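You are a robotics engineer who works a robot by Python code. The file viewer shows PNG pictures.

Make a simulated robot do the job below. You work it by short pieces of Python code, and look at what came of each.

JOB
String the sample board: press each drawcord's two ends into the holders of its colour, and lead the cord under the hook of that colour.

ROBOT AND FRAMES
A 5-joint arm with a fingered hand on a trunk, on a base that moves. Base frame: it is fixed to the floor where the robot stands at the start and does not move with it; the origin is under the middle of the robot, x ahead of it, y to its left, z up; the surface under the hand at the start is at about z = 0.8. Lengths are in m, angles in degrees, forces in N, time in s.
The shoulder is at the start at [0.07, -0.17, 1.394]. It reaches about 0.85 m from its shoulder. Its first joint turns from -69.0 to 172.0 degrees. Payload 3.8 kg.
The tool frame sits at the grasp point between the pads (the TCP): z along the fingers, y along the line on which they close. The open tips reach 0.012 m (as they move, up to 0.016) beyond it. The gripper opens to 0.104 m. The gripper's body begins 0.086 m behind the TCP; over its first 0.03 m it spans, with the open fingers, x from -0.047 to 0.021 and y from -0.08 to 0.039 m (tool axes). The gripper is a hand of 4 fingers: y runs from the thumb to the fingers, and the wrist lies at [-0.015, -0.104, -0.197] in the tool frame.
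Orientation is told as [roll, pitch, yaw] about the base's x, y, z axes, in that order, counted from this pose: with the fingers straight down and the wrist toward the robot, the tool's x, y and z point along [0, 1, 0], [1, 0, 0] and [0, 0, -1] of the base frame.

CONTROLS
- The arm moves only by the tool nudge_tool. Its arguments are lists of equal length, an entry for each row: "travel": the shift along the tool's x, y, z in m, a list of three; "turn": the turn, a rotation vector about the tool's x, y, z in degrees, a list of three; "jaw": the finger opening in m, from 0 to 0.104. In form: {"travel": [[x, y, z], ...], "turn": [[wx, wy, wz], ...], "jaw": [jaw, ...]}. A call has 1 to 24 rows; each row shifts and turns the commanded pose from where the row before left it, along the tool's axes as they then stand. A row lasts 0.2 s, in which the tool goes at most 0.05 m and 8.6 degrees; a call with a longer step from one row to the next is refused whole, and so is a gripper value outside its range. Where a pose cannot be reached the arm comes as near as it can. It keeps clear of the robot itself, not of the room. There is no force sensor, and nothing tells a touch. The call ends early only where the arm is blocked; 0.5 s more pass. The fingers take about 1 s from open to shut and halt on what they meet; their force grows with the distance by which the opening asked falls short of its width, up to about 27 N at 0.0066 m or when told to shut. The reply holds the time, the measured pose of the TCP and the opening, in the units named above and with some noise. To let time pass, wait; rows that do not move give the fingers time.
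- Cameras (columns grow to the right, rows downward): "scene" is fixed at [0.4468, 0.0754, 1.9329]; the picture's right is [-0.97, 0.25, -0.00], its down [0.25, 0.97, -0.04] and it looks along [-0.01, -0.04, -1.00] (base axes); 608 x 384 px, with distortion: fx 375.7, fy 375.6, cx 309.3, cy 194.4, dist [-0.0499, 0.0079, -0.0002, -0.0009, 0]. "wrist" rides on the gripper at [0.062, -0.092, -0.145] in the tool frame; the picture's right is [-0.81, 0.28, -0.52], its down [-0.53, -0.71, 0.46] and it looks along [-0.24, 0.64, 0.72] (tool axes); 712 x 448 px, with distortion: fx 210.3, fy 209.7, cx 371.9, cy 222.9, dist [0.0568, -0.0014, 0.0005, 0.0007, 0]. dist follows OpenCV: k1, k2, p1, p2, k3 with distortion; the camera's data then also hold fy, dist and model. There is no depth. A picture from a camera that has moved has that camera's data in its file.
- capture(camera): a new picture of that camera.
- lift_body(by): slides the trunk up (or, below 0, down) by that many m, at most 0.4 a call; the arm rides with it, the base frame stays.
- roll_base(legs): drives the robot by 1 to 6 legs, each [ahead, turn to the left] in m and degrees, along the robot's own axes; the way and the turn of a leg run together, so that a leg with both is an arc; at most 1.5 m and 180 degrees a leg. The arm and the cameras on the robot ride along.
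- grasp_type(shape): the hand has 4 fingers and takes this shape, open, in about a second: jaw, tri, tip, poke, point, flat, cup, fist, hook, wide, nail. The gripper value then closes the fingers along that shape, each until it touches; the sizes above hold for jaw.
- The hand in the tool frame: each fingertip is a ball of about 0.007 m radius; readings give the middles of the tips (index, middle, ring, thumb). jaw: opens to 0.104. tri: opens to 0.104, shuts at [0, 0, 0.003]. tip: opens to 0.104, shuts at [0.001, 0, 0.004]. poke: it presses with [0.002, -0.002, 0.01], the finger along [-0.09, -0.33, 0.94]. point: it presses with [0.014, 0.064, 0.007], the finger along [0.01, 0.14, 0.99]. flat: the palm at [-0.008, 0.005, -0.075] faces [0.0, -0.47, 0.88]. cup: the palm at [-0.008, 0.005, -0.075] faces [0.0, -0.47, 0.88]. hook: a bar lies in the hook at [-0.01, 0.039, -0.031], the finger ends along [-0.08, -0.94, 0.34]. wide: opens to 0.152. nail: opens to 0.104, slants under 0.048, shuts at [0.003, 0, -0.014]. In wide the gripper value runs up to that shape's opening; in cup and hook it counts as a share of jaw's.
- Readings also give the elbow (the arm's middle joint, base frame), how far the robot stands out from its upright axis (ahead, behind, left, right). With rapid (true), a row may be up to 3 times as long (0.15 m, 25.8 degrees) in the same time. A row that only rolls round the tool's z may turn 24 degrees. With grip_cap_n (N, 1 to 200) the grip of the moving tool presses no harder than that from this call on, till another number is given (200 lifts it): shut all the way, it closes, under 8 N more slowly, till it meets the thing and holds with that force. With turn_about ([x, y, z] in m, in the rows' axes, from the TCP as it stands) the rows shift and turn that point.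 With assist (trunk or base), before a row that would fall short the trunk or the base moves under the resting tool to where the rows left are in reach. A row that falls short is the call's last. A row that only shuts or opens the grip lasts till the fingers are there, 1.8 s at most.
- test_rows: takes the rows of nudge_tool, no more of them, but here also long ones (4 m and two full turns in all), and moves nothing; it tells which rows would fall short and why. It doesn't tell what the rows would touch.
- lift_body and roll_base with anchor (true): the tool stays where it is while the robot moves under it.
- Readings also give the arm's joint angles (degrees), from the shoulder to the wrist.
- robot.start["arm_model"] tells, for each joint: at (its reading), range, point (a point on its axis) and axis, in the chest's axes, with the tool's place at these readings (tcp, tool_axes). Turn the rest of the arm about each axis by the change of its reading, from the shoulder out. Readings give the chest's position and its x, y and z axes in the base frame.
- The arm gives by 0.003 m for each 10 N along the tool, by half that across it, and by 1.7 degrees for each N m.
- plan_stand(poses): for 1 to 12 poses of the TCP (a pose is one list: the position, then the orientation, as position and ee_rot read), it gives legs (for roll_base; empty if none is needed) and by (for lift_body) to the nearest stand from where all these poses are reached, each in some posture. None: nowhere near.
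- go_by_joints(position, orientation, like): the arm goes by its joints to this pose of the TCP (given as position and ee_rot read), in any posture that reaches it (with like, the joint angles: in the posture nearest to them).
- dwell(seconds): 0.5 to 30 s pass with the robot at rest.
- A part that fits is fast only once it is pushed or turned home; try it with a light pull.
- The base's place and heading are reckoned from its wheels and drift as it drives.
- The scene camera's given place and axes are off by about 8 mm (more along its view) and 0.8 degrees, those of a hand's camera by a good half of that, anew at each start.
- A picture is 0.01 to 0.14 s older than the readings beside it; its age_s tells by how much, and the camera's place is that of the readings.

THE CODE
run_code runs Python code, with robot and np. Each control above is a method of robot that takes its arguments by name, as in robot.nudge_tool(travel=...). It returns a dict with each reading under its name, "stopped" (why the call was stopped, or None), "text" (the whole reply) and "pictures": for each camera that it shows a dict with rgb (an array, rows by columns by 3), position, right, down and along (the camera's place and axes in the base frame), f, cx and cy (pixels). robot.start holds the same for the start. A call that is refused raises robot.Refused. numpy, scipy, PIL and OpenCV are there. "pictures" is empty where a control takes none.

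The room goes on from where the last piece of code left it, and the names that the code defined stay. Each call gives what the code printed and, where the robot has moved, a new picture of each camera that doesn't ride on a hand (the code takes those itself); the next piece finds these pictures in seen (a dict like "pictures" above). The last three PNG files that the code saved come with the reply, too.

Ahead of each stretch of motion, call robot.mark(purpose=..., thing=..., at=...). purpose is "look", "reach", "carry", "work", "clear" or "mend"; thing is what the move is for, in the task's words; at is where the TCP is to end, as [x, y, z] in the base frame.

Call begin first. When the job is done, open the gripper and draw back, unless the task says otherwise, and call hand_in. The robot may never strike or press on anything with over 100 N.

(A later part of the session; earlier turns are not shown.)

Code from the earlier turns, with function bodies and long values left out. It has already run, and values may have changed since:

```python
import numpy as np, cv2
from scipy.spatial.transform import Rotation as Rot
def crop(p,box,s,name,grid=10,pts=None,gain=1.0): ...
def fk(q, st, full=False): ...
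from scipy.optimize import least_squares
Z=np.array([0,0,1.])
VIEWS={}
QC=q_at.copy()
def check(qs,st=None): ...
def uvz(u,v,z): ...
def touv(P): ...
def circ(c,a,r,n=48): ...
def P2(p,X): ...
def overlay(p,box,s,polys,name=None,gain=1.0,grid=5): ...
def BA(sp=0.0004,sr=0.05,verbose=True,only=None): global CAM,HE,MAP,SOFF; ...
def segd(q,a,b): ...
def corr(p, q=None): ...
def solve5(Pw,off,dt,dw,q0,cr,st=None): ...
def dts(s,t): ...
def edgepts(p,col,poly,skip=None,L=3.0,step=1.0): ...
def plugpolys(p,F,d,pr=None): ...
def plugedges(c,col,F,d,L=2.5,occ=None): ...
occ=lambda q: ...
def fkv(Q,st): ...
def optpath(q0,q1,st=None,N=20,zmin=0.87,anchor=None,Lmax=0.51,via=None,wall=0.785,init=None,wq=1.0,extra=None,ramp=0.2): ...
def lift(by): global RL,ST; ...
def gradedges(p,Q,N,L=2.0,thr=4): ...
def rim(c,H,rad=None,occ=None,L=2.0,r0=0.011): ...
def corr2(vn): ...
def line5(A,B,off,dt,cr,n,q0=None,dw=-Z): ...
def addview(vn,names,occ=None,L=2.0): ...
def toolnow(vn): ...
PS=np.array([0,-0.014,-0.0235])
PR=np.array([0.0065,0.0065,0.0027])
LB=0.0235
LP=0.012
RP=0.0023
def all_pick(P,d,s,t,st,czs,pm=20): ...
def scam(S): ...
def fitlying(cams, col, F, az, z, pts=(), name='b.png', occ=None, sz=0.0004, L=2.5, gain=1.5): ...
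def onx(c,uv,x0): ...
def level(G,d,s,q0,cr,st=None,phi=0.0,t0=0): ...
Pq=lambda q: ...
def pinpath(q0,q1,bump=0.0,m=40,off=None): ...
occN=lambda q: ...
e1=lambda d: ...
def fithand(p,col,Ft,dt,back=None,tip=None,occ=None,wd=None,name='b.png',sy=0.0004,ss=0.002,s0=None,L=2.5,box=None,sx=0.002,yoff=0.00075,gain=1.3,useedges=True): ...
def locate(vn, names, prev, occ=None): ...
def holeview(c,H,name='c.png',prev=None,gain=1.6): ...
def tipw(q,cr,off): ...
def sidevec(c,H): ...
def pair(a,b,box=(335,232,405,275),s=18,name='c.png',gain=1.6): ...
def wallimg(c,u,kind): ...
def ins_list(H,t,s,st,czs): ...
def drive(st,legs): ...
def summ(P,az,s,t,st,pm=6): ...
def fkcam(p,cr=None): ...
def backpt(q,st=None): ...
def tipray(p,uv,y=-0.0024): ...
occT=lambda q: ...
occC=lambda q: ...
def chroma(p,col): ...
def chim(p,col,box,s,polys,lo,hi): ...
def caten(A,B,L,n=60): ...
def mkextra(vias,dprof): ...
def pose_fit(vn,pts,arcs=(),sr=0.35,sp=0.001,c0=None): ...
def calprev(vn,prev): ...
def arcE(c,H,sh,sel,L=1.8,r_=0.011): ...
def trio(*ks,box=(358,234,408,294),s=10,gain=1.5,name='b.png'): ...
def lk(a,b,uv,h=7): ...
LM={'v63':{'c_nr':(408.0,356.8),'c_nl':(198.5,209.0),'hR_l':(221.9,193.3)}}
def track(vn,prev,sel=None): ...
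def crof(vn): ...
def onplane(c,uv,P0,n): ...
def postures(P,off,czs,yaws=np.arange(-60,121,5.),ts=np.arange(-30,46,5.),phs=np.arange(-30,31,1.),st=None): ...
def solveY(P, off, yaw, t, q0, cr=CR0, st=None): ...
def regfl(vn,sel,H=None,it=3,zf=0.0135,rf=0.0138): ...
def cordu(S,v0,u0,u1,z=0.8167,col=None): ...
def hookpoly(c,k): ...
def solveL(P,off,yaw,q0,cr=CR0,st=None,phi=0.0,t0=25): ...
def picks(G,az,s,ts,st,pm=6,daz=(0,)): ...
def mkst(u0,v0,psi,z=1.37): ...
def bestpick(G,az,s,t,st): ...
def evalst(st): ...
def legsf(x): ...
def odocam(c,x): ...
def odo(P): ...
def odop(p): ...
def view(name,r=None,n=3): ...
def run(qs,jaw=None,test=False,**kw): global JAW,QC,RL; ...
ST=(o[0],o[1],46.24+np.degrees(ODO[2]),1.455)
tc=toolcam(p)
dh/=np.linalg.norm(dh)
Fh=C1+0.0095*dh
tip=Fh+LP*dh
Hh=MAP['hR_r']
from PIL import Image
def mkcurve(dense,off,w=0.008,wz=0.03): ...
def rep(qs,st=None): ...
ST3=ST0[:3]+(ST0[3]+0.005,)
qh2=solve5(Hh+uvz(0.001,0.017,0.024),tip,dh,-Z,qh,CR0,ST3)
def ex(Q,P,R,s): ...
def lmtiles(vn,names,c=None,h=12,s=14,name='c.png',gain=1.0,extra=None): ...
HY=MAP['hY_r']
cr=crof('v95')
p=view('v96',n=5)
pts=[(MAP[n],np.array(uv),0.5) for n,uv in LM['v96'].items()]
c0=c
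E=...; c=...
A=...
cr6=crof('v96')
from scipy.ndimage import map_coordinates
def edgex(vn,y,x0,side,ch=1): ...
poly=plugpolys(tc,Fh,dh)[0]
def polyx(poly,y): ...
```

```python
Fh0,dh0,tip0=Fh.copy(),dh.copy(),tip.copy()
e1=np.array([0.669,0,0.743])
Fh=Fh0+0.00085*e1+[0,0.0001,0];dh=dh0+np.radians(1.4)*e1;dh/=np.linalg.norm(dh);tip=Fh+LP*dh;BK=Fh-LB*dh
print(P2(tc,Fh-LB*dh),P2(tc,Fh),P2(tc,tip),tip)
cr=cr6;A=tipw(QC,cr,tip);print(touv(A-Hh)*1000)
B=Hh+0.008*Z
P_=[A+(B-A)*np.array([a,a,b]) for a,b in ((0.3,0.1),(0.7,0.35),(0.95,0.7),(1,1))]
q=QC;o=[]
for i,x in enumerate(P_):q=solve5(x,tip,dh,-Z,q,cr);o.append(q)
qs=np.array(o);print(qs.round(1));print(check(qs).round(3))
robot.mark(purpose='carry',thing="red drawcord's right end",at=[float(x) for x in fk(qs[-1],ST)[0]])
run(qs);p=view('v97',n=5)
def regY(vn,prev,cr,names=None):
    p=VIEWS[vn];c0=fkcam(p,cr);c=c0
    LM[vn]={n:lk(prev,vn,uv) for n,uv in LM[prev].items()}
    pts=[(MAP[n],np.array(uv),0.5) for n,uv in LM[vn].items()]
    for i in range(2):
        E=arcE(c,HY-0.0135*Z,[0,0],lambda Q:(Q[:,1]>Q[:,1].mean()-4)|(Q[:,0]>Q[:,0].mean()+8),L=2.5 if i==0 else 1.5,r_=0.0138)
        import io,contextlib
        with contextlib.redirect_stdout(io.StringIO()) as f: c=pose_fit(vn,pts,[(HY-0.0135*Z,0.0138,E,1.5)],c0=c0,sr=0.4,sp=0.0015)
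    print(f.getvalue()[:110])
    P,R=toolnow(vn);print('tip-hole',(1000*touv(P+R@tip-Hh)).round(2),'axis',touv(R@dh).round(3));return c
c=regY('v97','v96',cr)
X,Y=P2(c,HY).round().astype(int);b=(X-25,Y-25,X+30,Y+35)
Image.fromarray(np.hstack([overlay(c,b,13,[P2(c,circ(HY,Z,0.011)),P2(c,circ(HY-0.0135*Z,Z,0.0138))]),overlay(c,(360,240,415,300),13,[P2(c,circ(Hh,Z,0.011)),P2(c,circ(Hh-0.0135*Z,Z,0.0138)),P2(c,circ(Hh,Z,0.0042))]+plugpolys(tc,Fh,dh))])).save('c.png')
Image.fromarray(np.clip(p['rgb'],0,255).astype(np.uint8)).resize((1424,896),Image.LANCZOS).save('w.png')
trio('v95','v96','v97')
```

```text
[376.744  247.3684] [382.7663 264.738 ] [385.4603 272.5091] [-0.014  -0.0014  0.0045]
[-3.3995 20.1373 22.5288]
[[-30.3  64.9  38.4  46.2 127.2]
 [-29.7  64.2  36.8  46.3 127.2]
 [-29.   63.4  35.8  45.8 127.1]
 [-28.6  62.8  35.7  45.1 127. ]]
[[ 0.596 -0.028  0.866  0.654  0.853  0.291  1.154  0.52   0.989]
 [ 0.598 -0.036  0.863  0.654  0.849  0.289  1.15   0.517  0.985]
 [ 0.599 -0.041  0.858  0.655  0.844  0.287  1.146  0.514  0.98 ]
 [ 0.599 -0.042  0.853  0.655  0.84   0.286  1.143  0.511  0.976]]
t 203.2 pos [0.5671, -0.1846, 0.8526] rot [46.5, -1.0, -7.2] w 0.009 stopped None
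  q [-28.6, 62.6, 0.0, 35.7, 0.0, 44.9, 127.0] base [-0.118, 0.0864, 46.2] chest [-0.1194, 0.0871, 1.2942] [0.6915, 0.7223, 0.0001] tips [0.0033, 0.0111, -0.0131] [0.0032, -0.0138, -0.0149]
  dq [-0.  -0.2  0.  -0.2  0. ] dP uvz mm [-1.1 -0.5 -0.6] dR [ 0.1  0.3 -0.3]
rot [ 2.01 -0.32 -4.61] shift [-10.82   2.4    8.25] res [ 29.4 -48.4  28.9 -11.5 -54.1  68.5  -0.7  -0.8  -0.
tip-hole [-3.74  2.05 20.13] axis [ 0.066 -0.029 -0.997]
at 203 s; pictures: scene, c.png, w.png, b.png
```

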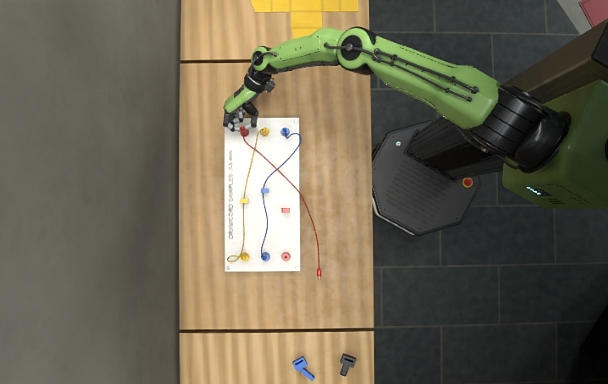

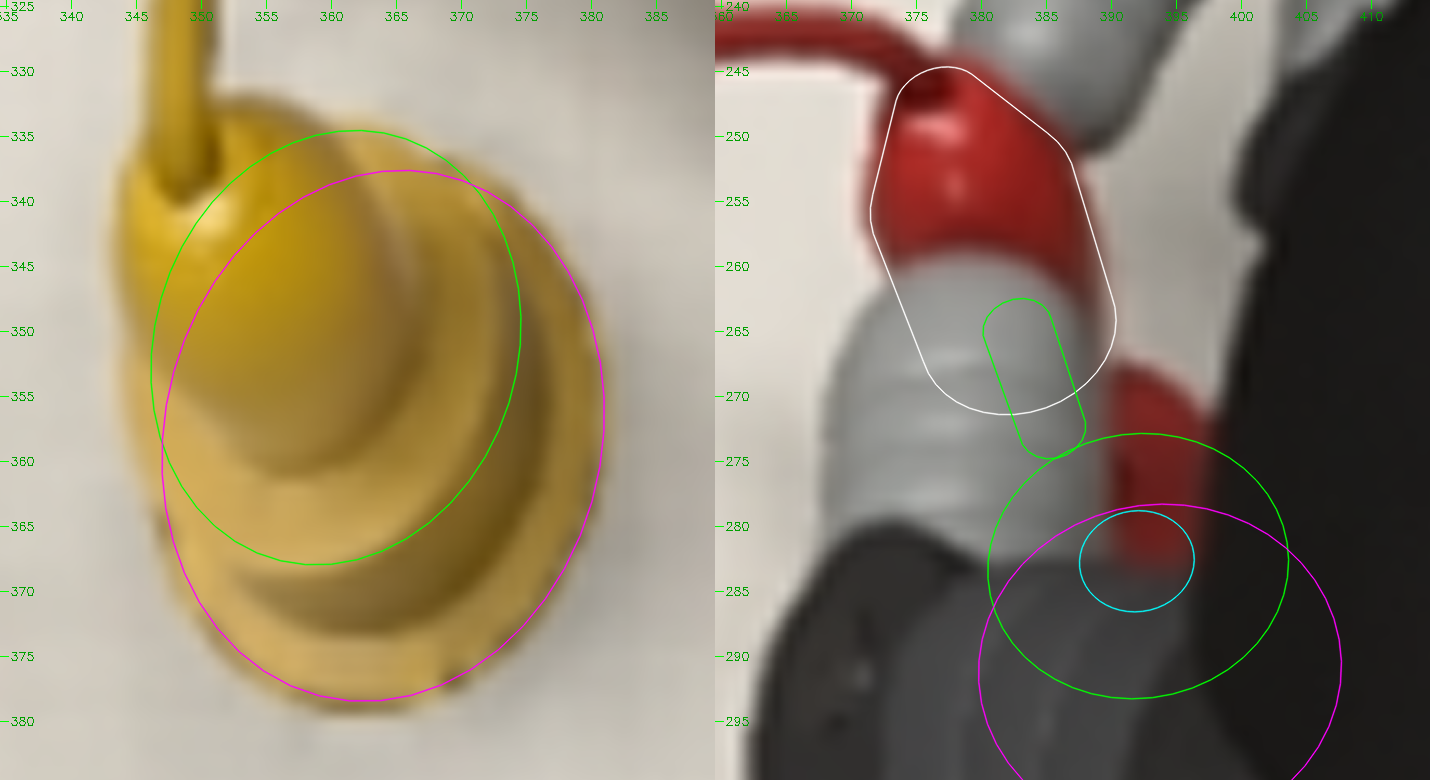

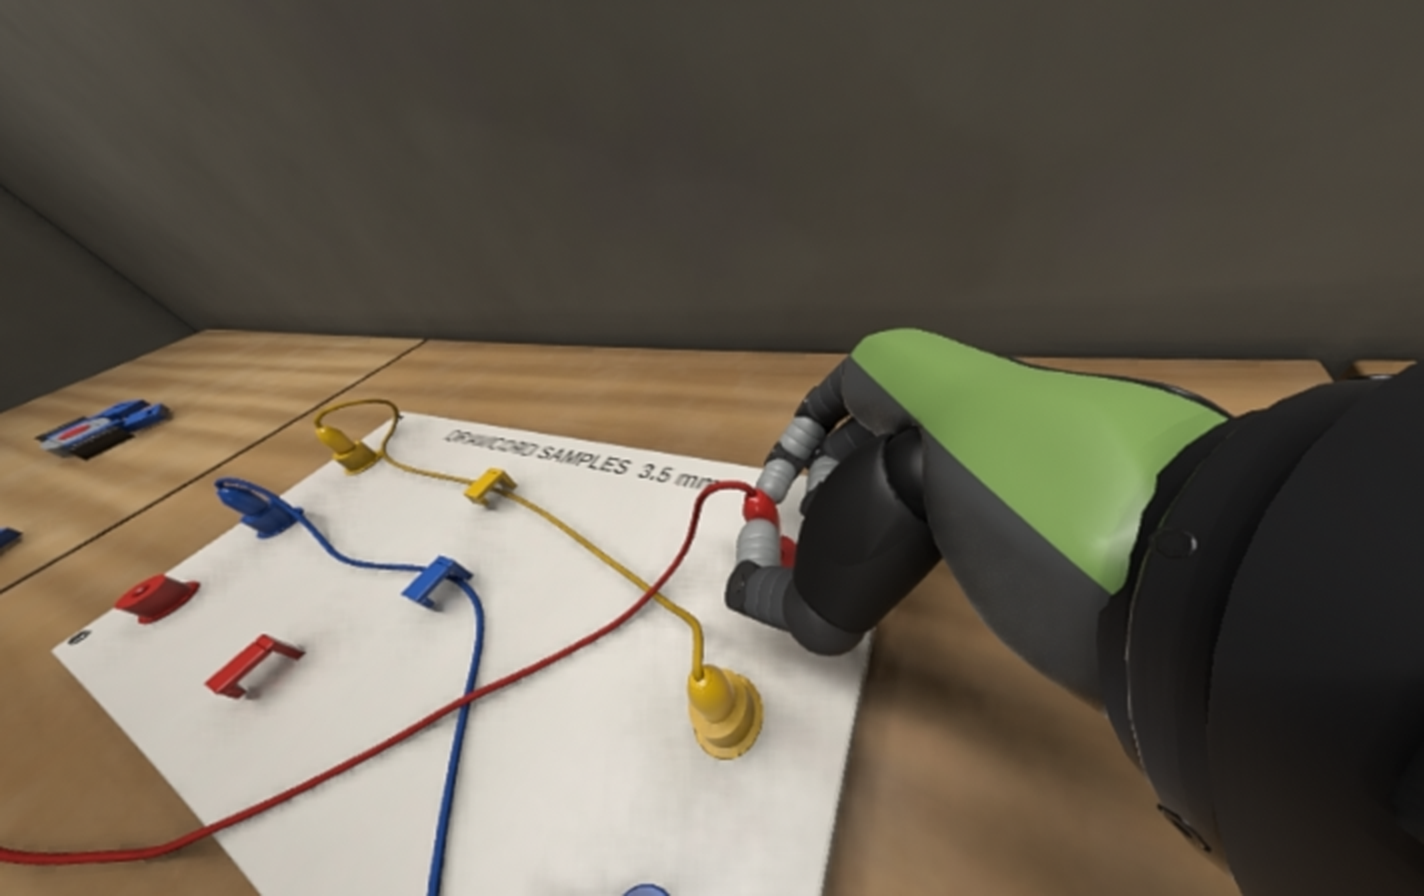

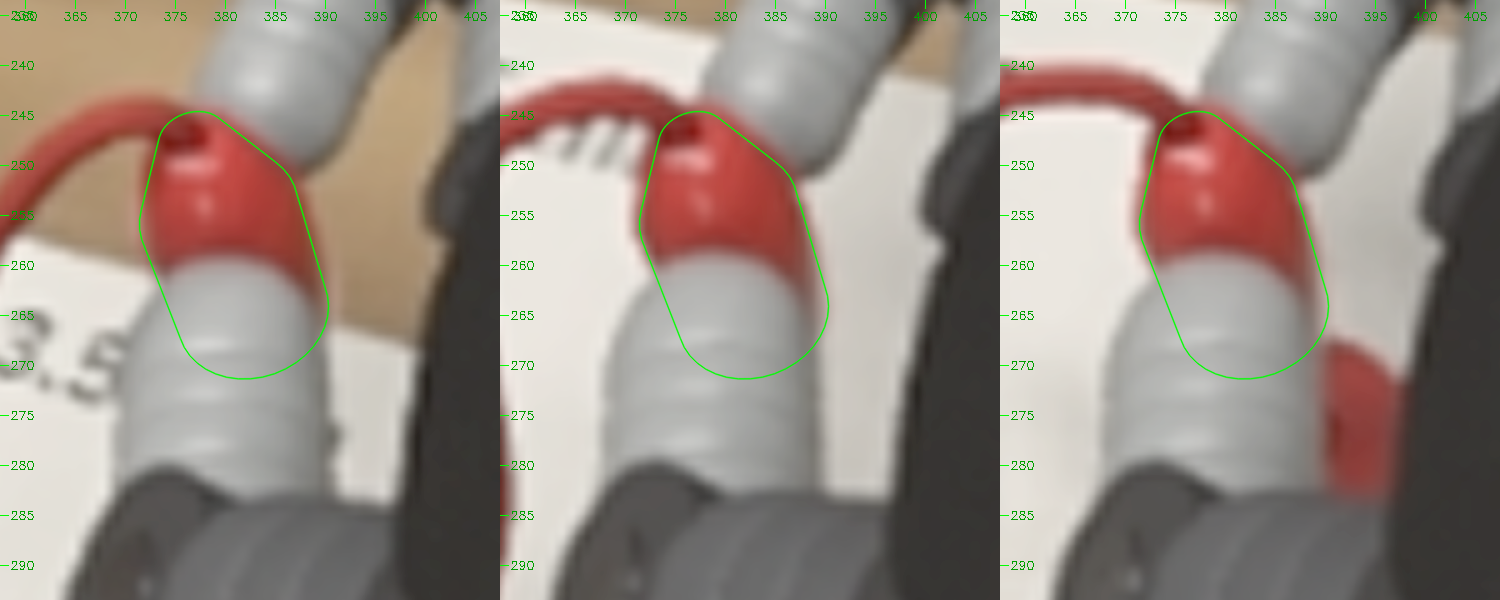

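```python
def lk2(a,b,uv,uv0,h=7):
    A=VIEWS[a]['f32'].mean(-1);B=VIEWS[b]['f32'].mean(-1)
    p1,st_,er=cv2.calcOpticalFlowPyrLK(np.clip(A,0,255).astype(np.uint8),np.clip(B,0,255).astype(np.uint8),np.array([uv],np.float32),np.array([uv0],np.float32),winSize=(2*h+1,2*h+1),maxLevel=0,criteria=(3,50,0.001),flags=cv2.OPTFLOW_USE_INITIAL_FLOW)
    return p1[0].astype(float)
import io,contextlib
def regY(vn,prev,cr,selR=None):
    p=VIEWS[vn];c0=fkcam(p,cr);c=c0
    LM[vn]={n:lk2(prev,vn,uv,P2(c0,MAP[n])) for n,uv in LM[prev].items()}
    pts=[(MAP[n],np.array(uv),0.6) for n,uv in LM[vn].items()]
    for i in range(2):
        E=arcE(c,HY-0.0135*Z,[0,0],lambda Q:(Q[:,1]>Q[:,1].mean()+4)|(Q[:,0]>Q[:,0].mean()+8),L=2.5 if i==0 else 1.5,r_=0.0138)
        arcs=[(HY-0.0135*Z,0.0138,E,1.5)]
        if selR:arcs.append((Hh,0.011,arcE(c,Hh,[0,0],selR),0.8))
        with contextlib.redirect_stdout(io.StringIO()) as f: c=pose_fit(vn,pts,arcs,c0=c0,sr=0.4,sp=0.0015)
    print(f.getvalue()[:110],f.getvalue()[-60:])
    P,R=toolnow(vn);print('tip-hole',(1000*touv(P+R@tip-Hh)).round(2),'axis',touv(R@dh).round(3));return c
c=regY('v97','v96',cr)
def vw(c,name='c.png'):
    X,Y=P2(c,HY).round().astype(int);b=(X-22,Y-25,X+28,Y+35)
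    Image.fromarray(np.hstack([overlay(c,b,13,[P2(c,circ(HY,Z,0.011)),P2(c,circ(HY-0.0135*Z,Z,0.0138))]),overlay(c,(365,240,405,300),13,[P2(c,circ(Hh,Z,0.011)),P2(c,circ(Hh-0.0135*Z,Z,0.0138)),P2(c,circ(Hh,Z,0.0042))]+plugpolys(tc,Fh,dh)),crop(c,(375,240,405,300),13,None,grid=5,gain=1.4)])).save(name)
vw(c);lmtiles('v97',['c_nl','c_fl','hR_l'],c=c,h=16,s=14,name='a.png');print(LM['v97'])
```

```text
rot [-0.18  0.07  0.16] shift [0.12 0.79 0.23] res [-0.3 -0.1  1.6 -0.9 -0.2  0.9  0.  -0.1  0.1 -0.   0.2  0. 0.  -0.2 -0.1  0.1 -0.1 -0.3 -0.2 -0.1  0.1  0.   0.1 -0. ]

tip-hole [-0.37  0.56  7.87] axis [-0.004 -0.    -1.   ]
c_nl [ 25.23 324.91]
c_fl [200.83 204.63]
hR_l [ 70.11 295.3 ]
{'c_nl': array([ 25.4036, 324.9708]), 'c_fl': array([199.8748, 205.1634]), 'hR_l': array([ 70.2092, 294.7403])}
at 203 s; pictures: c.png, a.png
```

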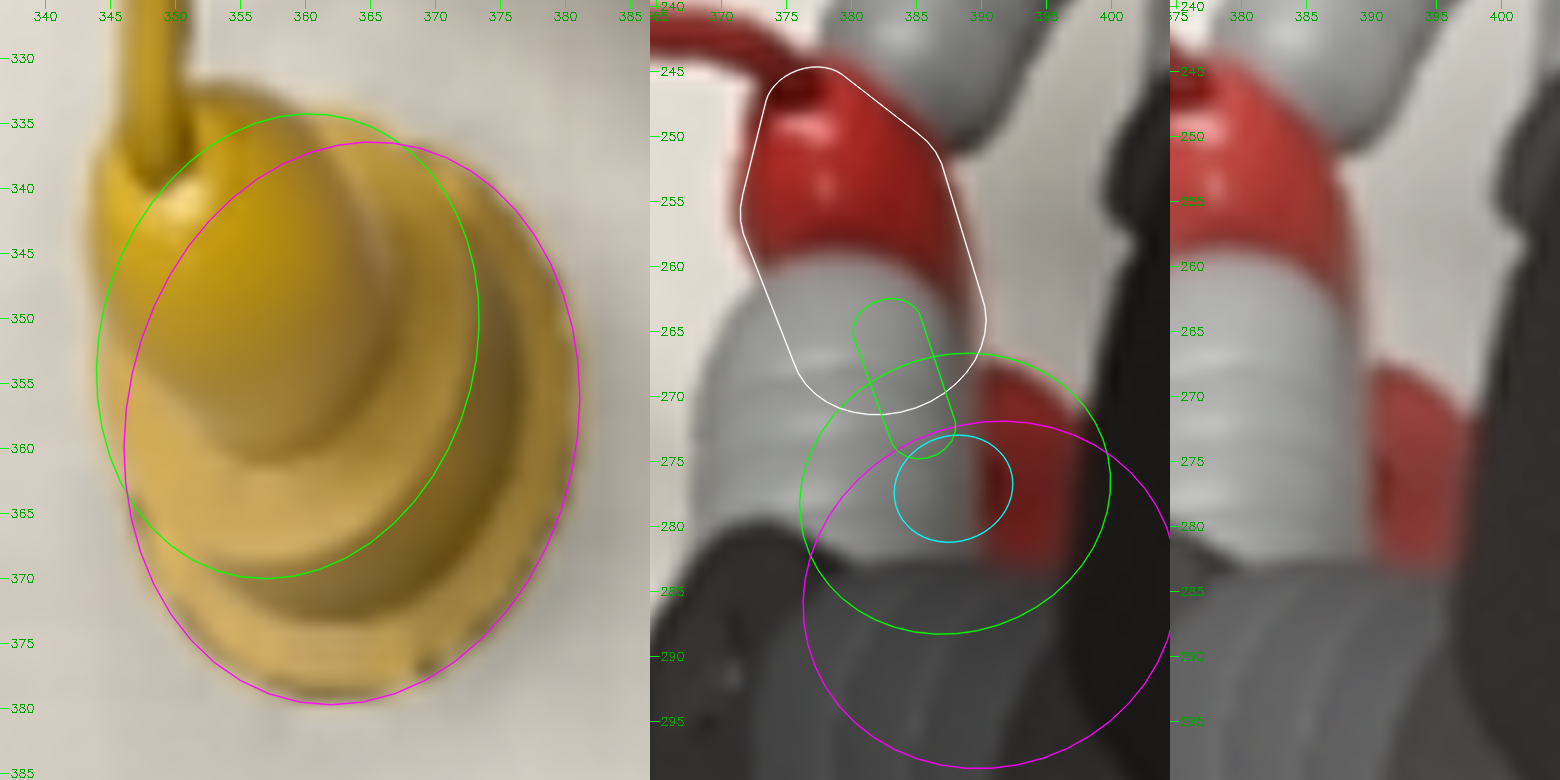

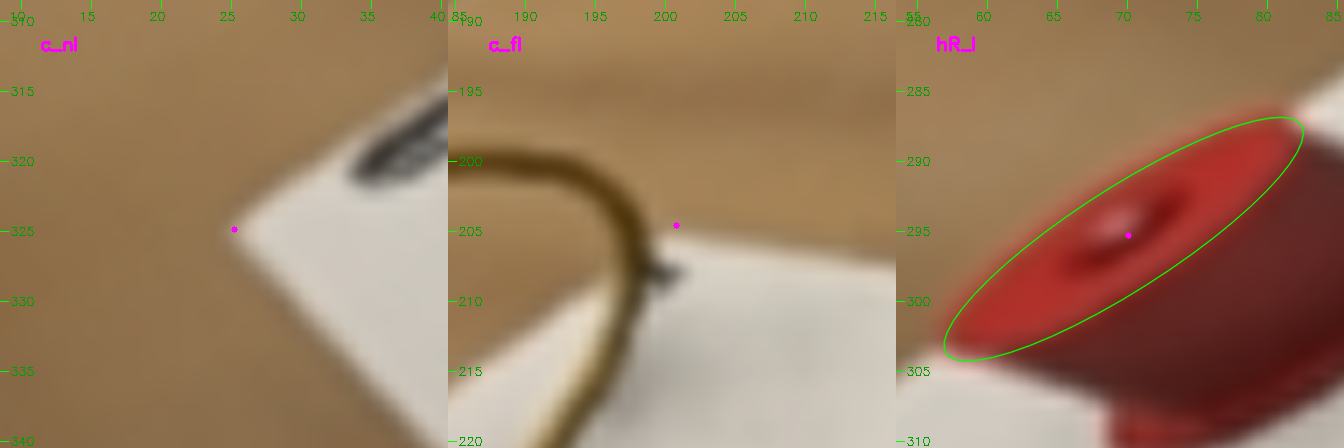

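```python
cr=crof('v97');A=tipw(QC,cr,tip);TGT=Hh+uvz(-0.0001,-0.0003,0)
q=QC;o=[]
for x in (TGT+0.005*Z,TGT+0.002*Z,TGT-0.001*Z,TGT-0.004*Z):q=solve5(x,tip,dh,-Z,q,cr);o.append(q)
qs=np.array(o);print(qs.round(1))
robot.mark(purpose='work',thing="red drawcord's right end",at=[float(x) for x in fk(solve5(TGT-0.012*Z,tip,dh,-Z,q,cr),ST)[0]])
run(qs);p=view('v98',n=5);c=regY('v98','v97',cr);vw(c);trio('v96','v97','v98')
```

```text
[[-28.1  62.3  35.3  44.8 126.6]
 [-27.7  61.9  35.3  44.2 126.4]
 [-27.4  61.5  35.2  43.6 126.3]
 [-27.1  61.1  35.2  43.1 126.2]]
t 204.2 pos [0.5676, -0.1861, 0.8408] rot [46.4, -1.5, -9.1] w 0.009 stopped None
  q [-27.1, 61.0, 0.0, 35.1, 0.0, 43.2, 126.1] base [-0.118, 0.0864, 46.2] chest [-0.1194, 0.0873, 1.2943] [0.6915, 0.7223, 0.0] tips [0.0033, 0.0111, -0.0131] [0.0032, -0.0138, -0.0149]
  dq [ 0.  -0.1 -0.1  0.1 -0.1] dP uvz mm [-0.7 -1.  -0.6] dR [-0.1  0.   0.1]
rot [ 0.25 -0.04 -0.23] shift [-0.48  0.22  0.69] res [ 1.5 -0.8  1.3 -0.8 -2.4  1.7 -0.  -0.   0.2 -0.   0.2  0.  -0.2 -0.1 -0.  -0.2 -0.2 -0.1 -0.1  0.  -0.1 -0.  -0.2]

tip-hole [ 0.18  0.04 -2.84] axis [ 0.006 -0.    -1.   ]
at 204 s; pictures: scene, c.png, b.png
```

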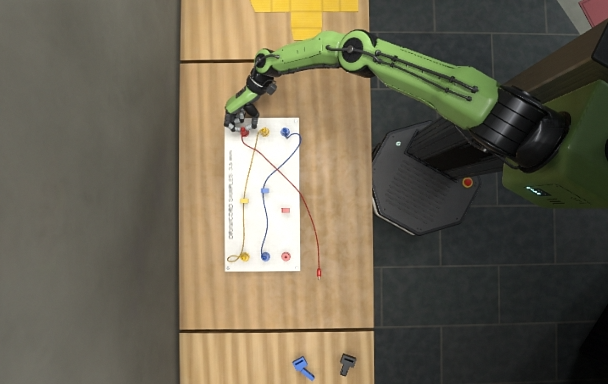

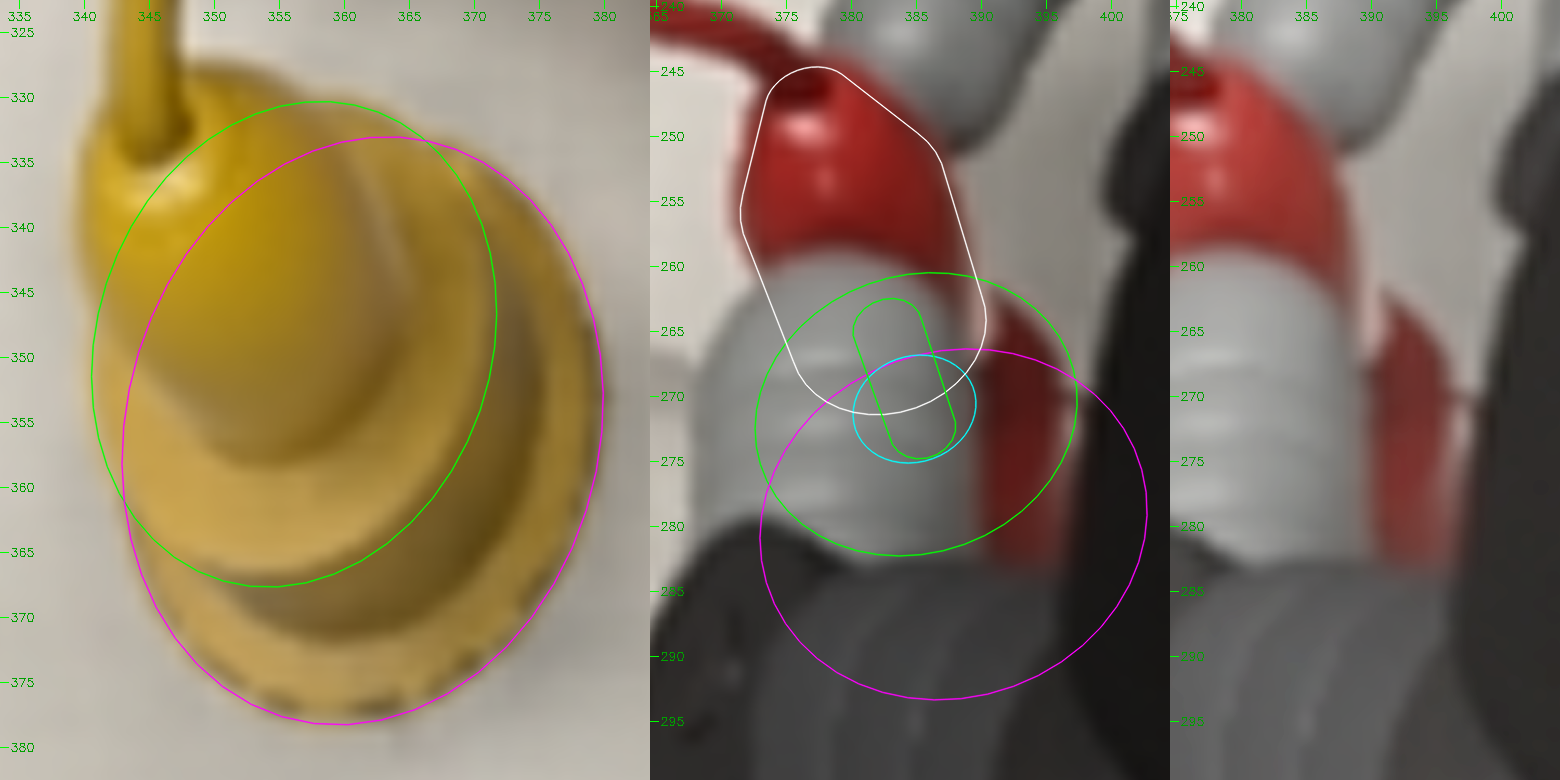

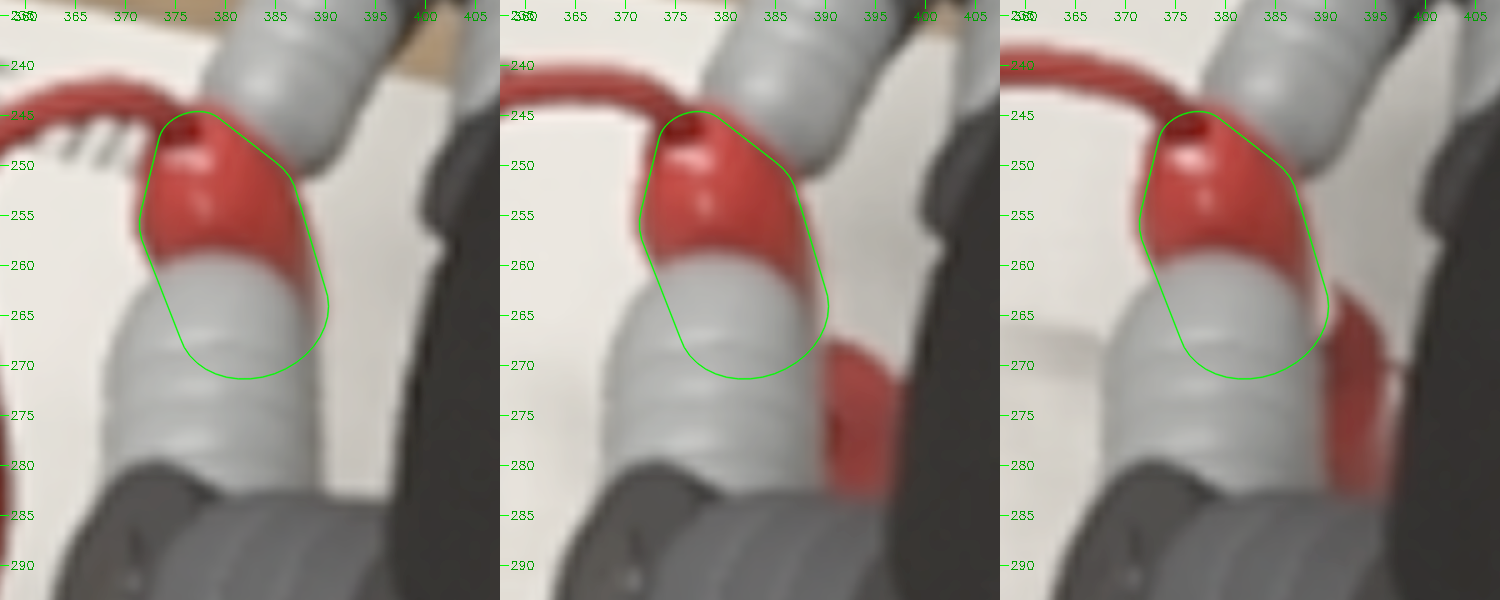

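```python
DEP=0.004
def feed(d,n,**kw):
    global DEP
    q=QC;o=[]
    for x in np.linspace(DEP,DEP+d,n+1)[1:]:q=solve5(TGT-x*Z,tip,dh,-Z,q,cr);o.append(q)
    DEP+=d;return run(np.array(o),**kw)
feed(0.005,2);p=view('v99',n=5);c=regY('v99','v98',cr);vw(c);trio('v97','v98','v99')
```

```text
t 205.1 pos [0.5689, -0.1873, 0.8371] rot [46.5, -1.7, -9.9] w 0.0093 stopped None
  q [-26.4, 60.4, 0.0, 34.9, 0.0, 42.3, 125.7] base [-0.118, 0.0864, 46.2] chest [-0.1199, 0.0875, 1.2943] [0.6916, 0.7223, 0.0002] tips [0.0039, 0.0115, -0.0135] [0.0032, -0.0138, -0.0149]
  dq [ 0.2 -0.  -0.2  0.2 -0.3] dP uvz mm [ 0.7 -1.8  0.7] dR [-0.  -0.2  0.3]
rot [ 0.35 -0.03 -0.34] shift [-0.64 -0.14  1.2 ] res [ 1.8 -1.6  1.  -0.3 -2.8  2.3  0.1  0.   0.2  0.1  0.3  0.1 -0.  -0.1  0.1  0.  -0.1 -0.  -0.   0.1  0.   0.1  0. ]

tip-hole [ 0.33 -0.38 -7.17] axis [ 0.008 -0.001 -1.   ]
at 205 s; pictures: scene, c.png, b.png
```

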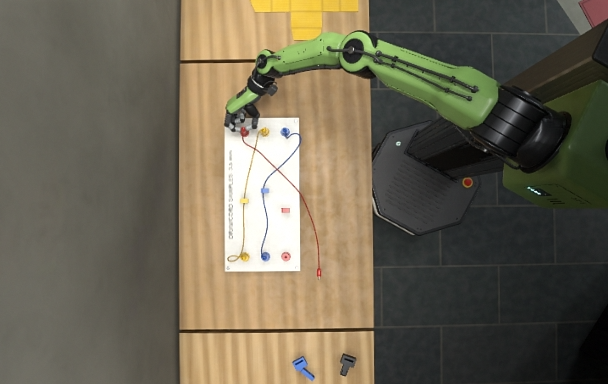

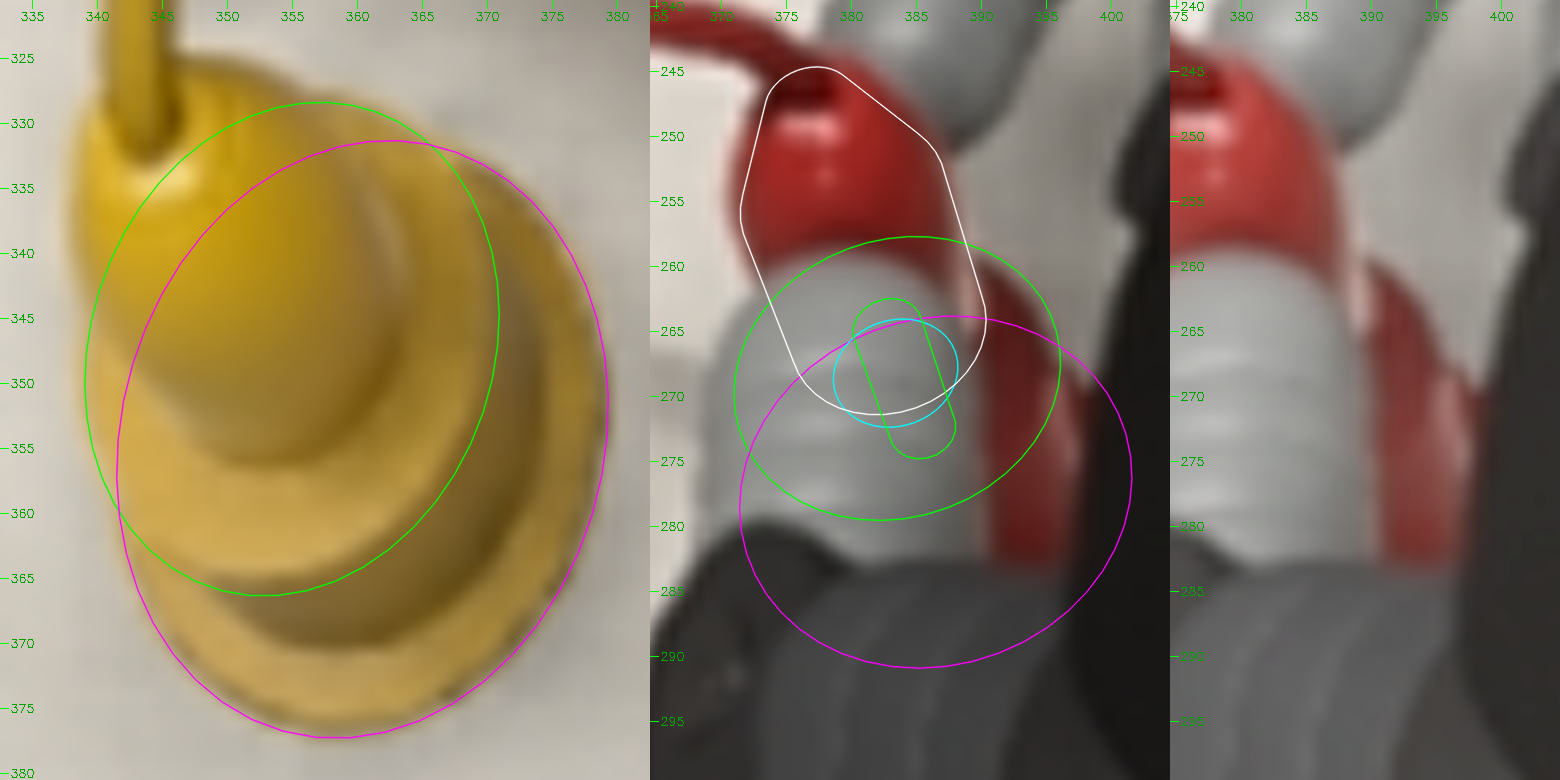

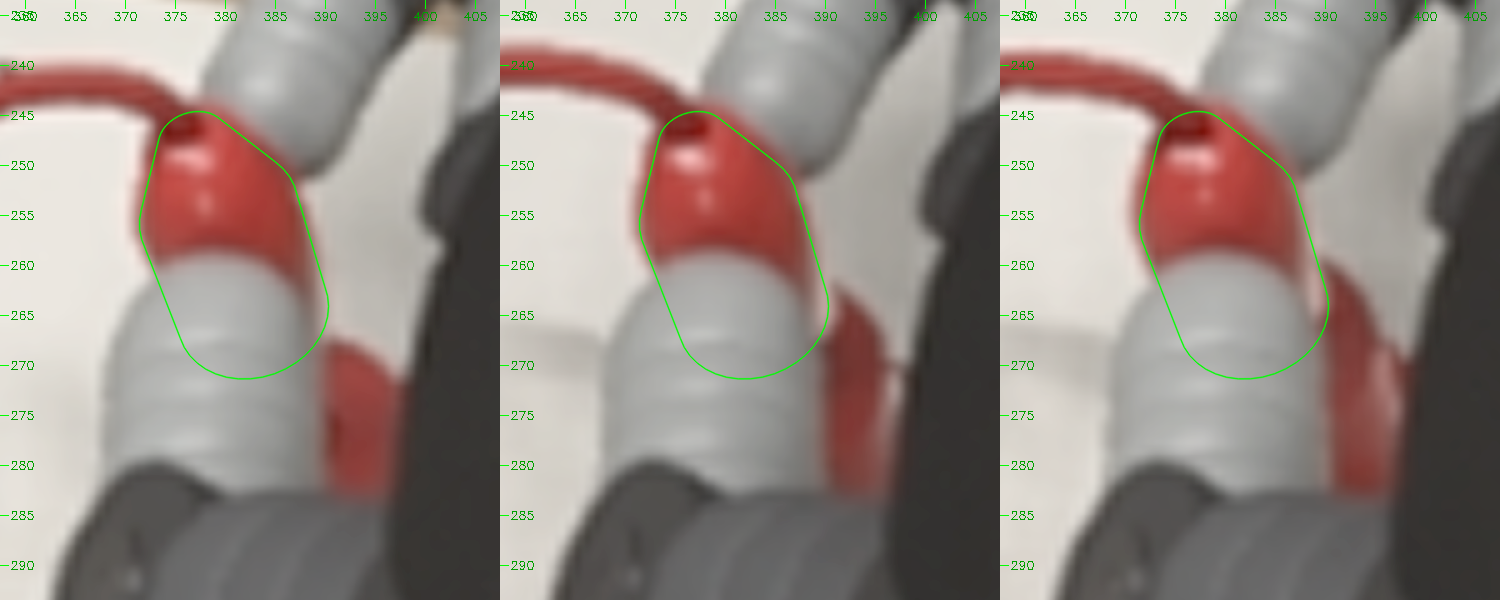

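```python
feed(0.007,3,grip_cap_n=13);p=view('v100',n=5);c=regY('v100','v99',cr);vw(c);trio('v98','v99','v100')
```

```text
t 206.1 pos [0.5684, -0.1857, 0.8324] rot [46.4, -1.7, -11.5] w 0.0089 stopped None
  q [-25.8, 59.7, 0.0, 34.7, 0.0, 40.9, 125.6] base [-0.118, 0.0864, 46.2] chest [-0.1198, 0.0889, 1.295] [0.6916, 0.7223, 0.0005] tips [0.0058, 0.011, -0.0129] [0.0031, -0.0128, -0.016]
  dq [-0.1  0.2 -0.2  0.  -0. ] dP uvz mm [-0.3 -0.4  3. ] dR [-0.2 -0.2  0. ]
rot [ 0.5   0.01 -0.44] shift [-0.73  0.03  2.34] res [ 2.3 -0.9  1.6 -0.6 -3.6  1.7  0.1  0.1  0.1  0.3  0.1  0.2 -0.1 -0.2 -0.   0.2  0.3  0.1 -0.1  0.   0.1  0.1  0.1]

tip-hole [  0.75  -0.35 -12.77] axis [ 0.011 -0.002 -1.   ]
at 206 s; pictures: scene, c.png, b.png
```

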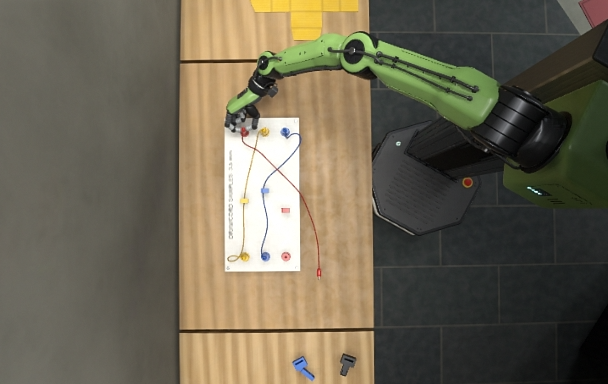

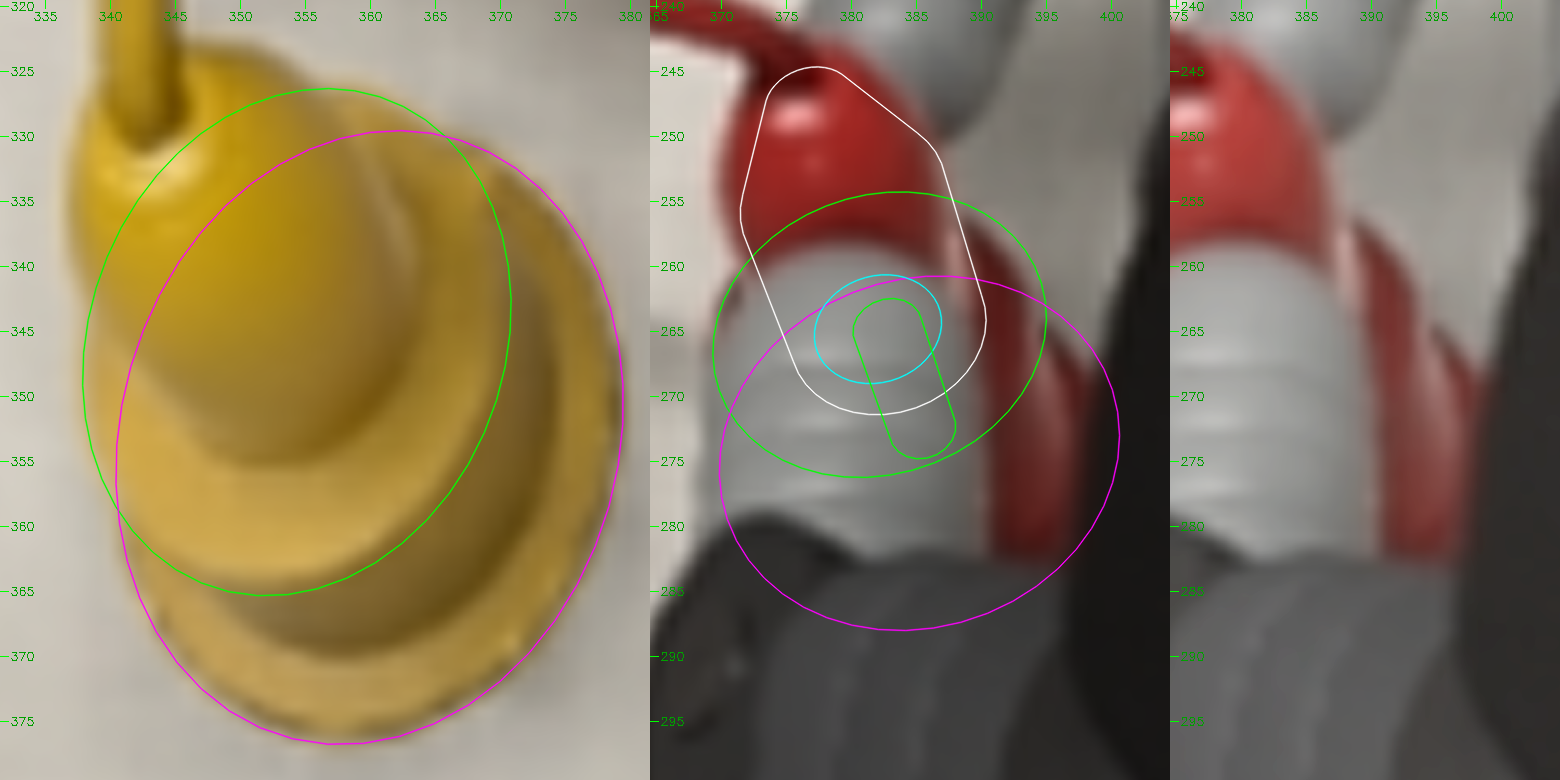

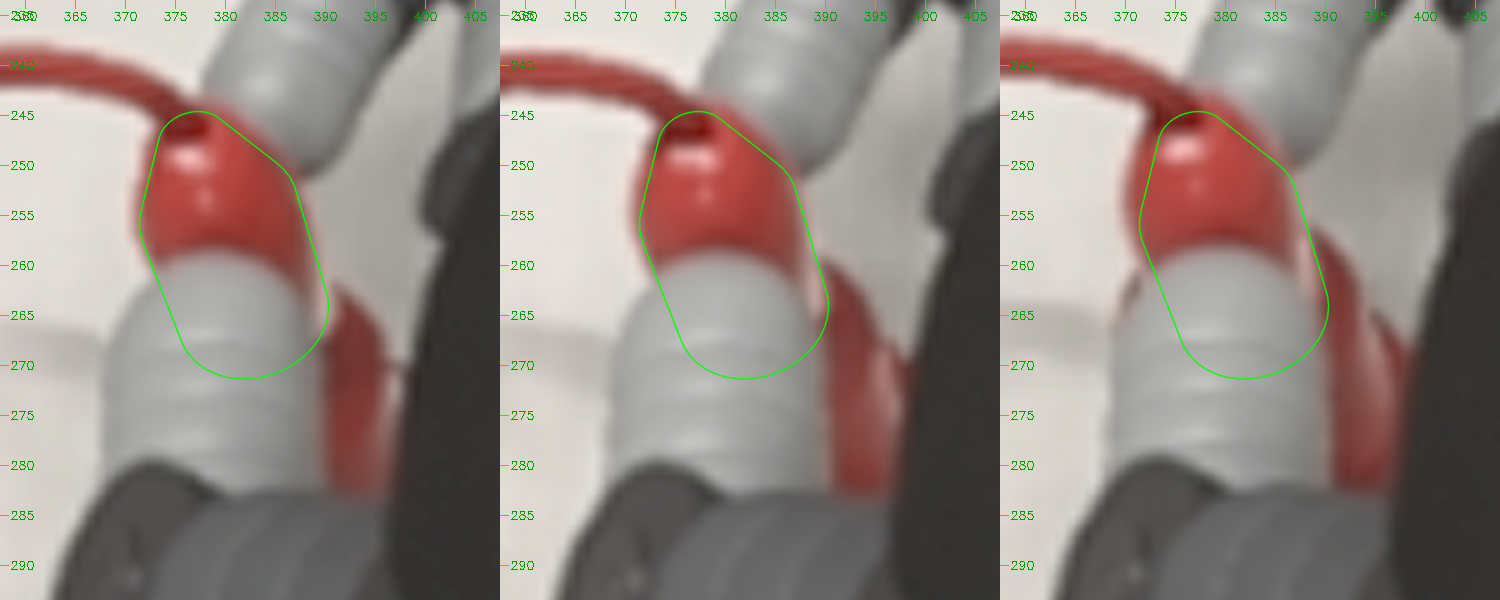

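```python
print([ (g,P2(c,Hh+(LB+g/1000)*Z).round(2)) for g in (0,1,2,3)])
feed(0.006,3);p=view('v101',n=5);c=regY('v101','v100',cr);vw(c);trio('v99','v100','v101')
print([ (g,P2(c,Hh+(LB+g/1000)*Z).round(2)) for g in (0,1,2,3)])
```

```text
[(0, array([376.06, 247.05])), (1, array([375.78, 246.22])), (2, array([375.5 , 245.39])), (3, array([375.22, 244.55]))]
t 206.9 pos [0.5688, -0.1858, 0.8287] rot [46.2, -1.7, -12.4] w 0.009 stopped None
  q [-25.3, 59.1, 0.0, 34.8, 0.0, 39.8, 125.4] base [-0.118, 0.0865, 46.3] chest [-0.1203, 0.0891, 1.295] [0.6915, 0.7224, 0.0008] tips [0.0058, 0.011, -0.0129] [0.0031, -0.0128, -0.016]
  dq [-0.3  0.4  0.2 -0.   0.1] dP uvz mm [-0.  -0.3  5.3] dR [-0.4 -0.1  0.3]
rot [ 0.54 -0.01 -0.36] shift [-0.65  0.32  1.21] res [-0.4 -0.  -1.7 -0.2  1.3  0.2  0.1  0.1  0.  -0.1 -0.1  0.4  0.3  0.2  0.4  0.2  0.3  0.4  0.5  0.3  0.2  0.3  0.3]

tip-hole [  0.88   0.05 -19.82] axis [ 0.011 -0.001 -1.   ]
[(0, array([374.44, 241.25])), (1, array([374.14, 240.38])), (2, array([373.85, 239.49])), (3, array([373.55, 238.6 ]))]
at 207 s; pictures: scene, c.png, b.png
```

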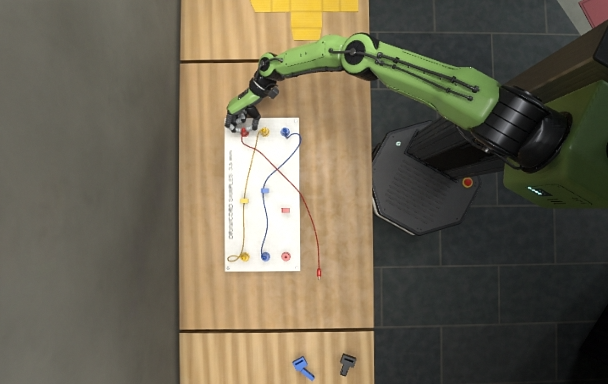

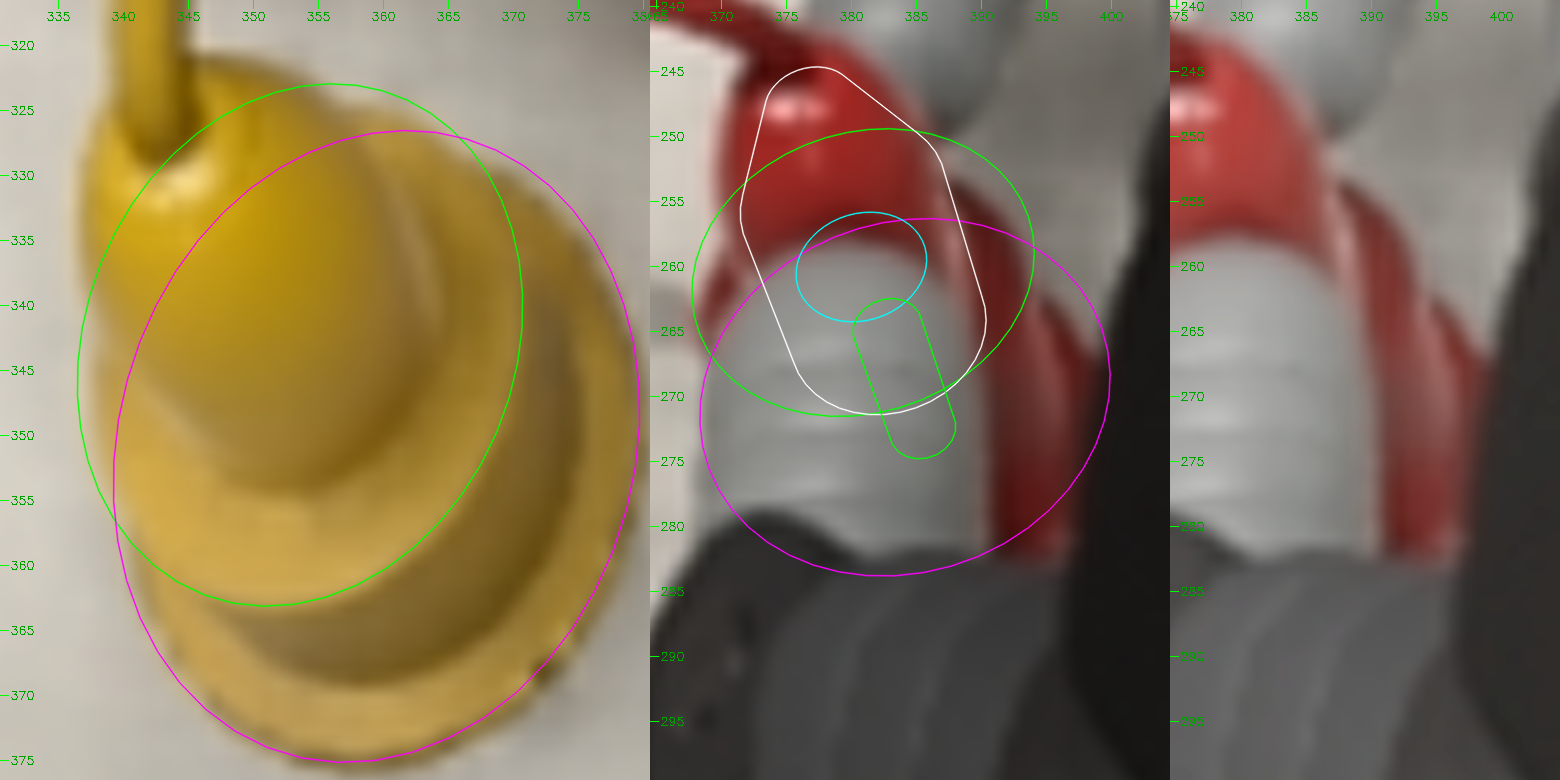

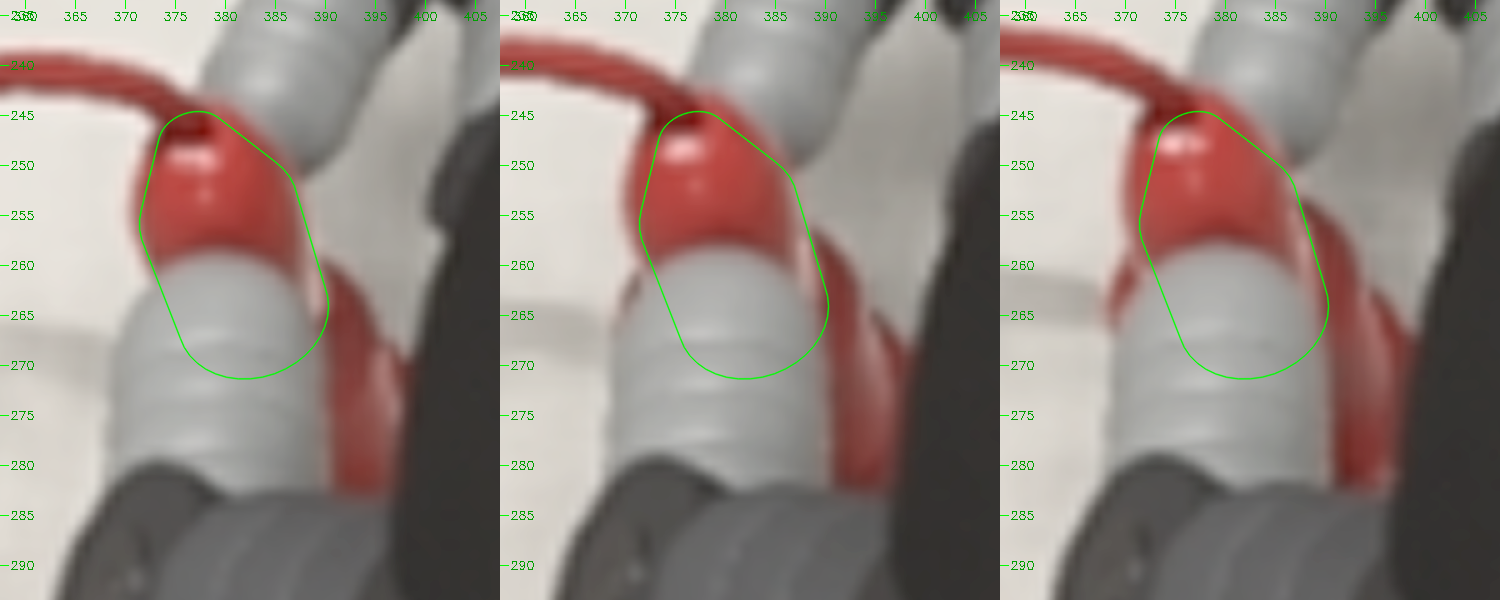

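```python
feed(0.003,2);p=view('v102',n=5);trio('v100','v101','v102',box=(362,236,402,281),s=13,gain=1.3)
def patchshift(a,b,box):
    x0,y0,x1,y1=box;A=VIEWS[a]['f32'].astype(float);B=VIEWS[b]['f32'].astype(float)
    yy,xx=np.mgrid[y0:y1+1,x0:x1+1]
    def f(x):
        o=np.stack([map_coordinates(B[...,k],[yy+x[1],xx+x[0]],order=3) for k in range(3)],-1)
        return (o*x[2]-A[y0:y1+1,x0:x1+1]).ravel()
    return min((least_squares(f,[0,y,1]) for y in (0,-1,-2)),key=lambda s:s.cost).x[:2].round(2)
for a,b in (('v100','v101'),('v101','v102')):
    print(a,b,'plug',patchshift(a,b,(368,243,380,254)),'holder',patchshift(a,b,(390,254,397,268)))
```

```text
t 207.7 pos [0.5696, -0.1871, 0.8265] rot [46.7, -1.9, -12.9] w 0.0092 stopped None
  q [-24.7, 58.8, 0.0, 34.1, 0.0, 40.2, 125.5] base [-0.118, 0.0864, 46.2] chest [-0.123, 0.0886, 1.2925] [0.6916, 0.7223, 0.0012] tips [0.0048, 0.0102, -0.0139] [0.004, -0.0131, -0.0161]
  dq [-0.1  0.5 -0.3  0.9  0.3] dP uvz mm [ 1.  -1.4  6.1] dR [ 0.1 -0.4  0.5]
v100 v101 plug [-0.35 -0.66] holder [-0.16 -2.45]
v101 v102 plug [-1.67 -2.31] holder [-0.81 -1.44]
at 208 s; pictures: scene, b.png
```

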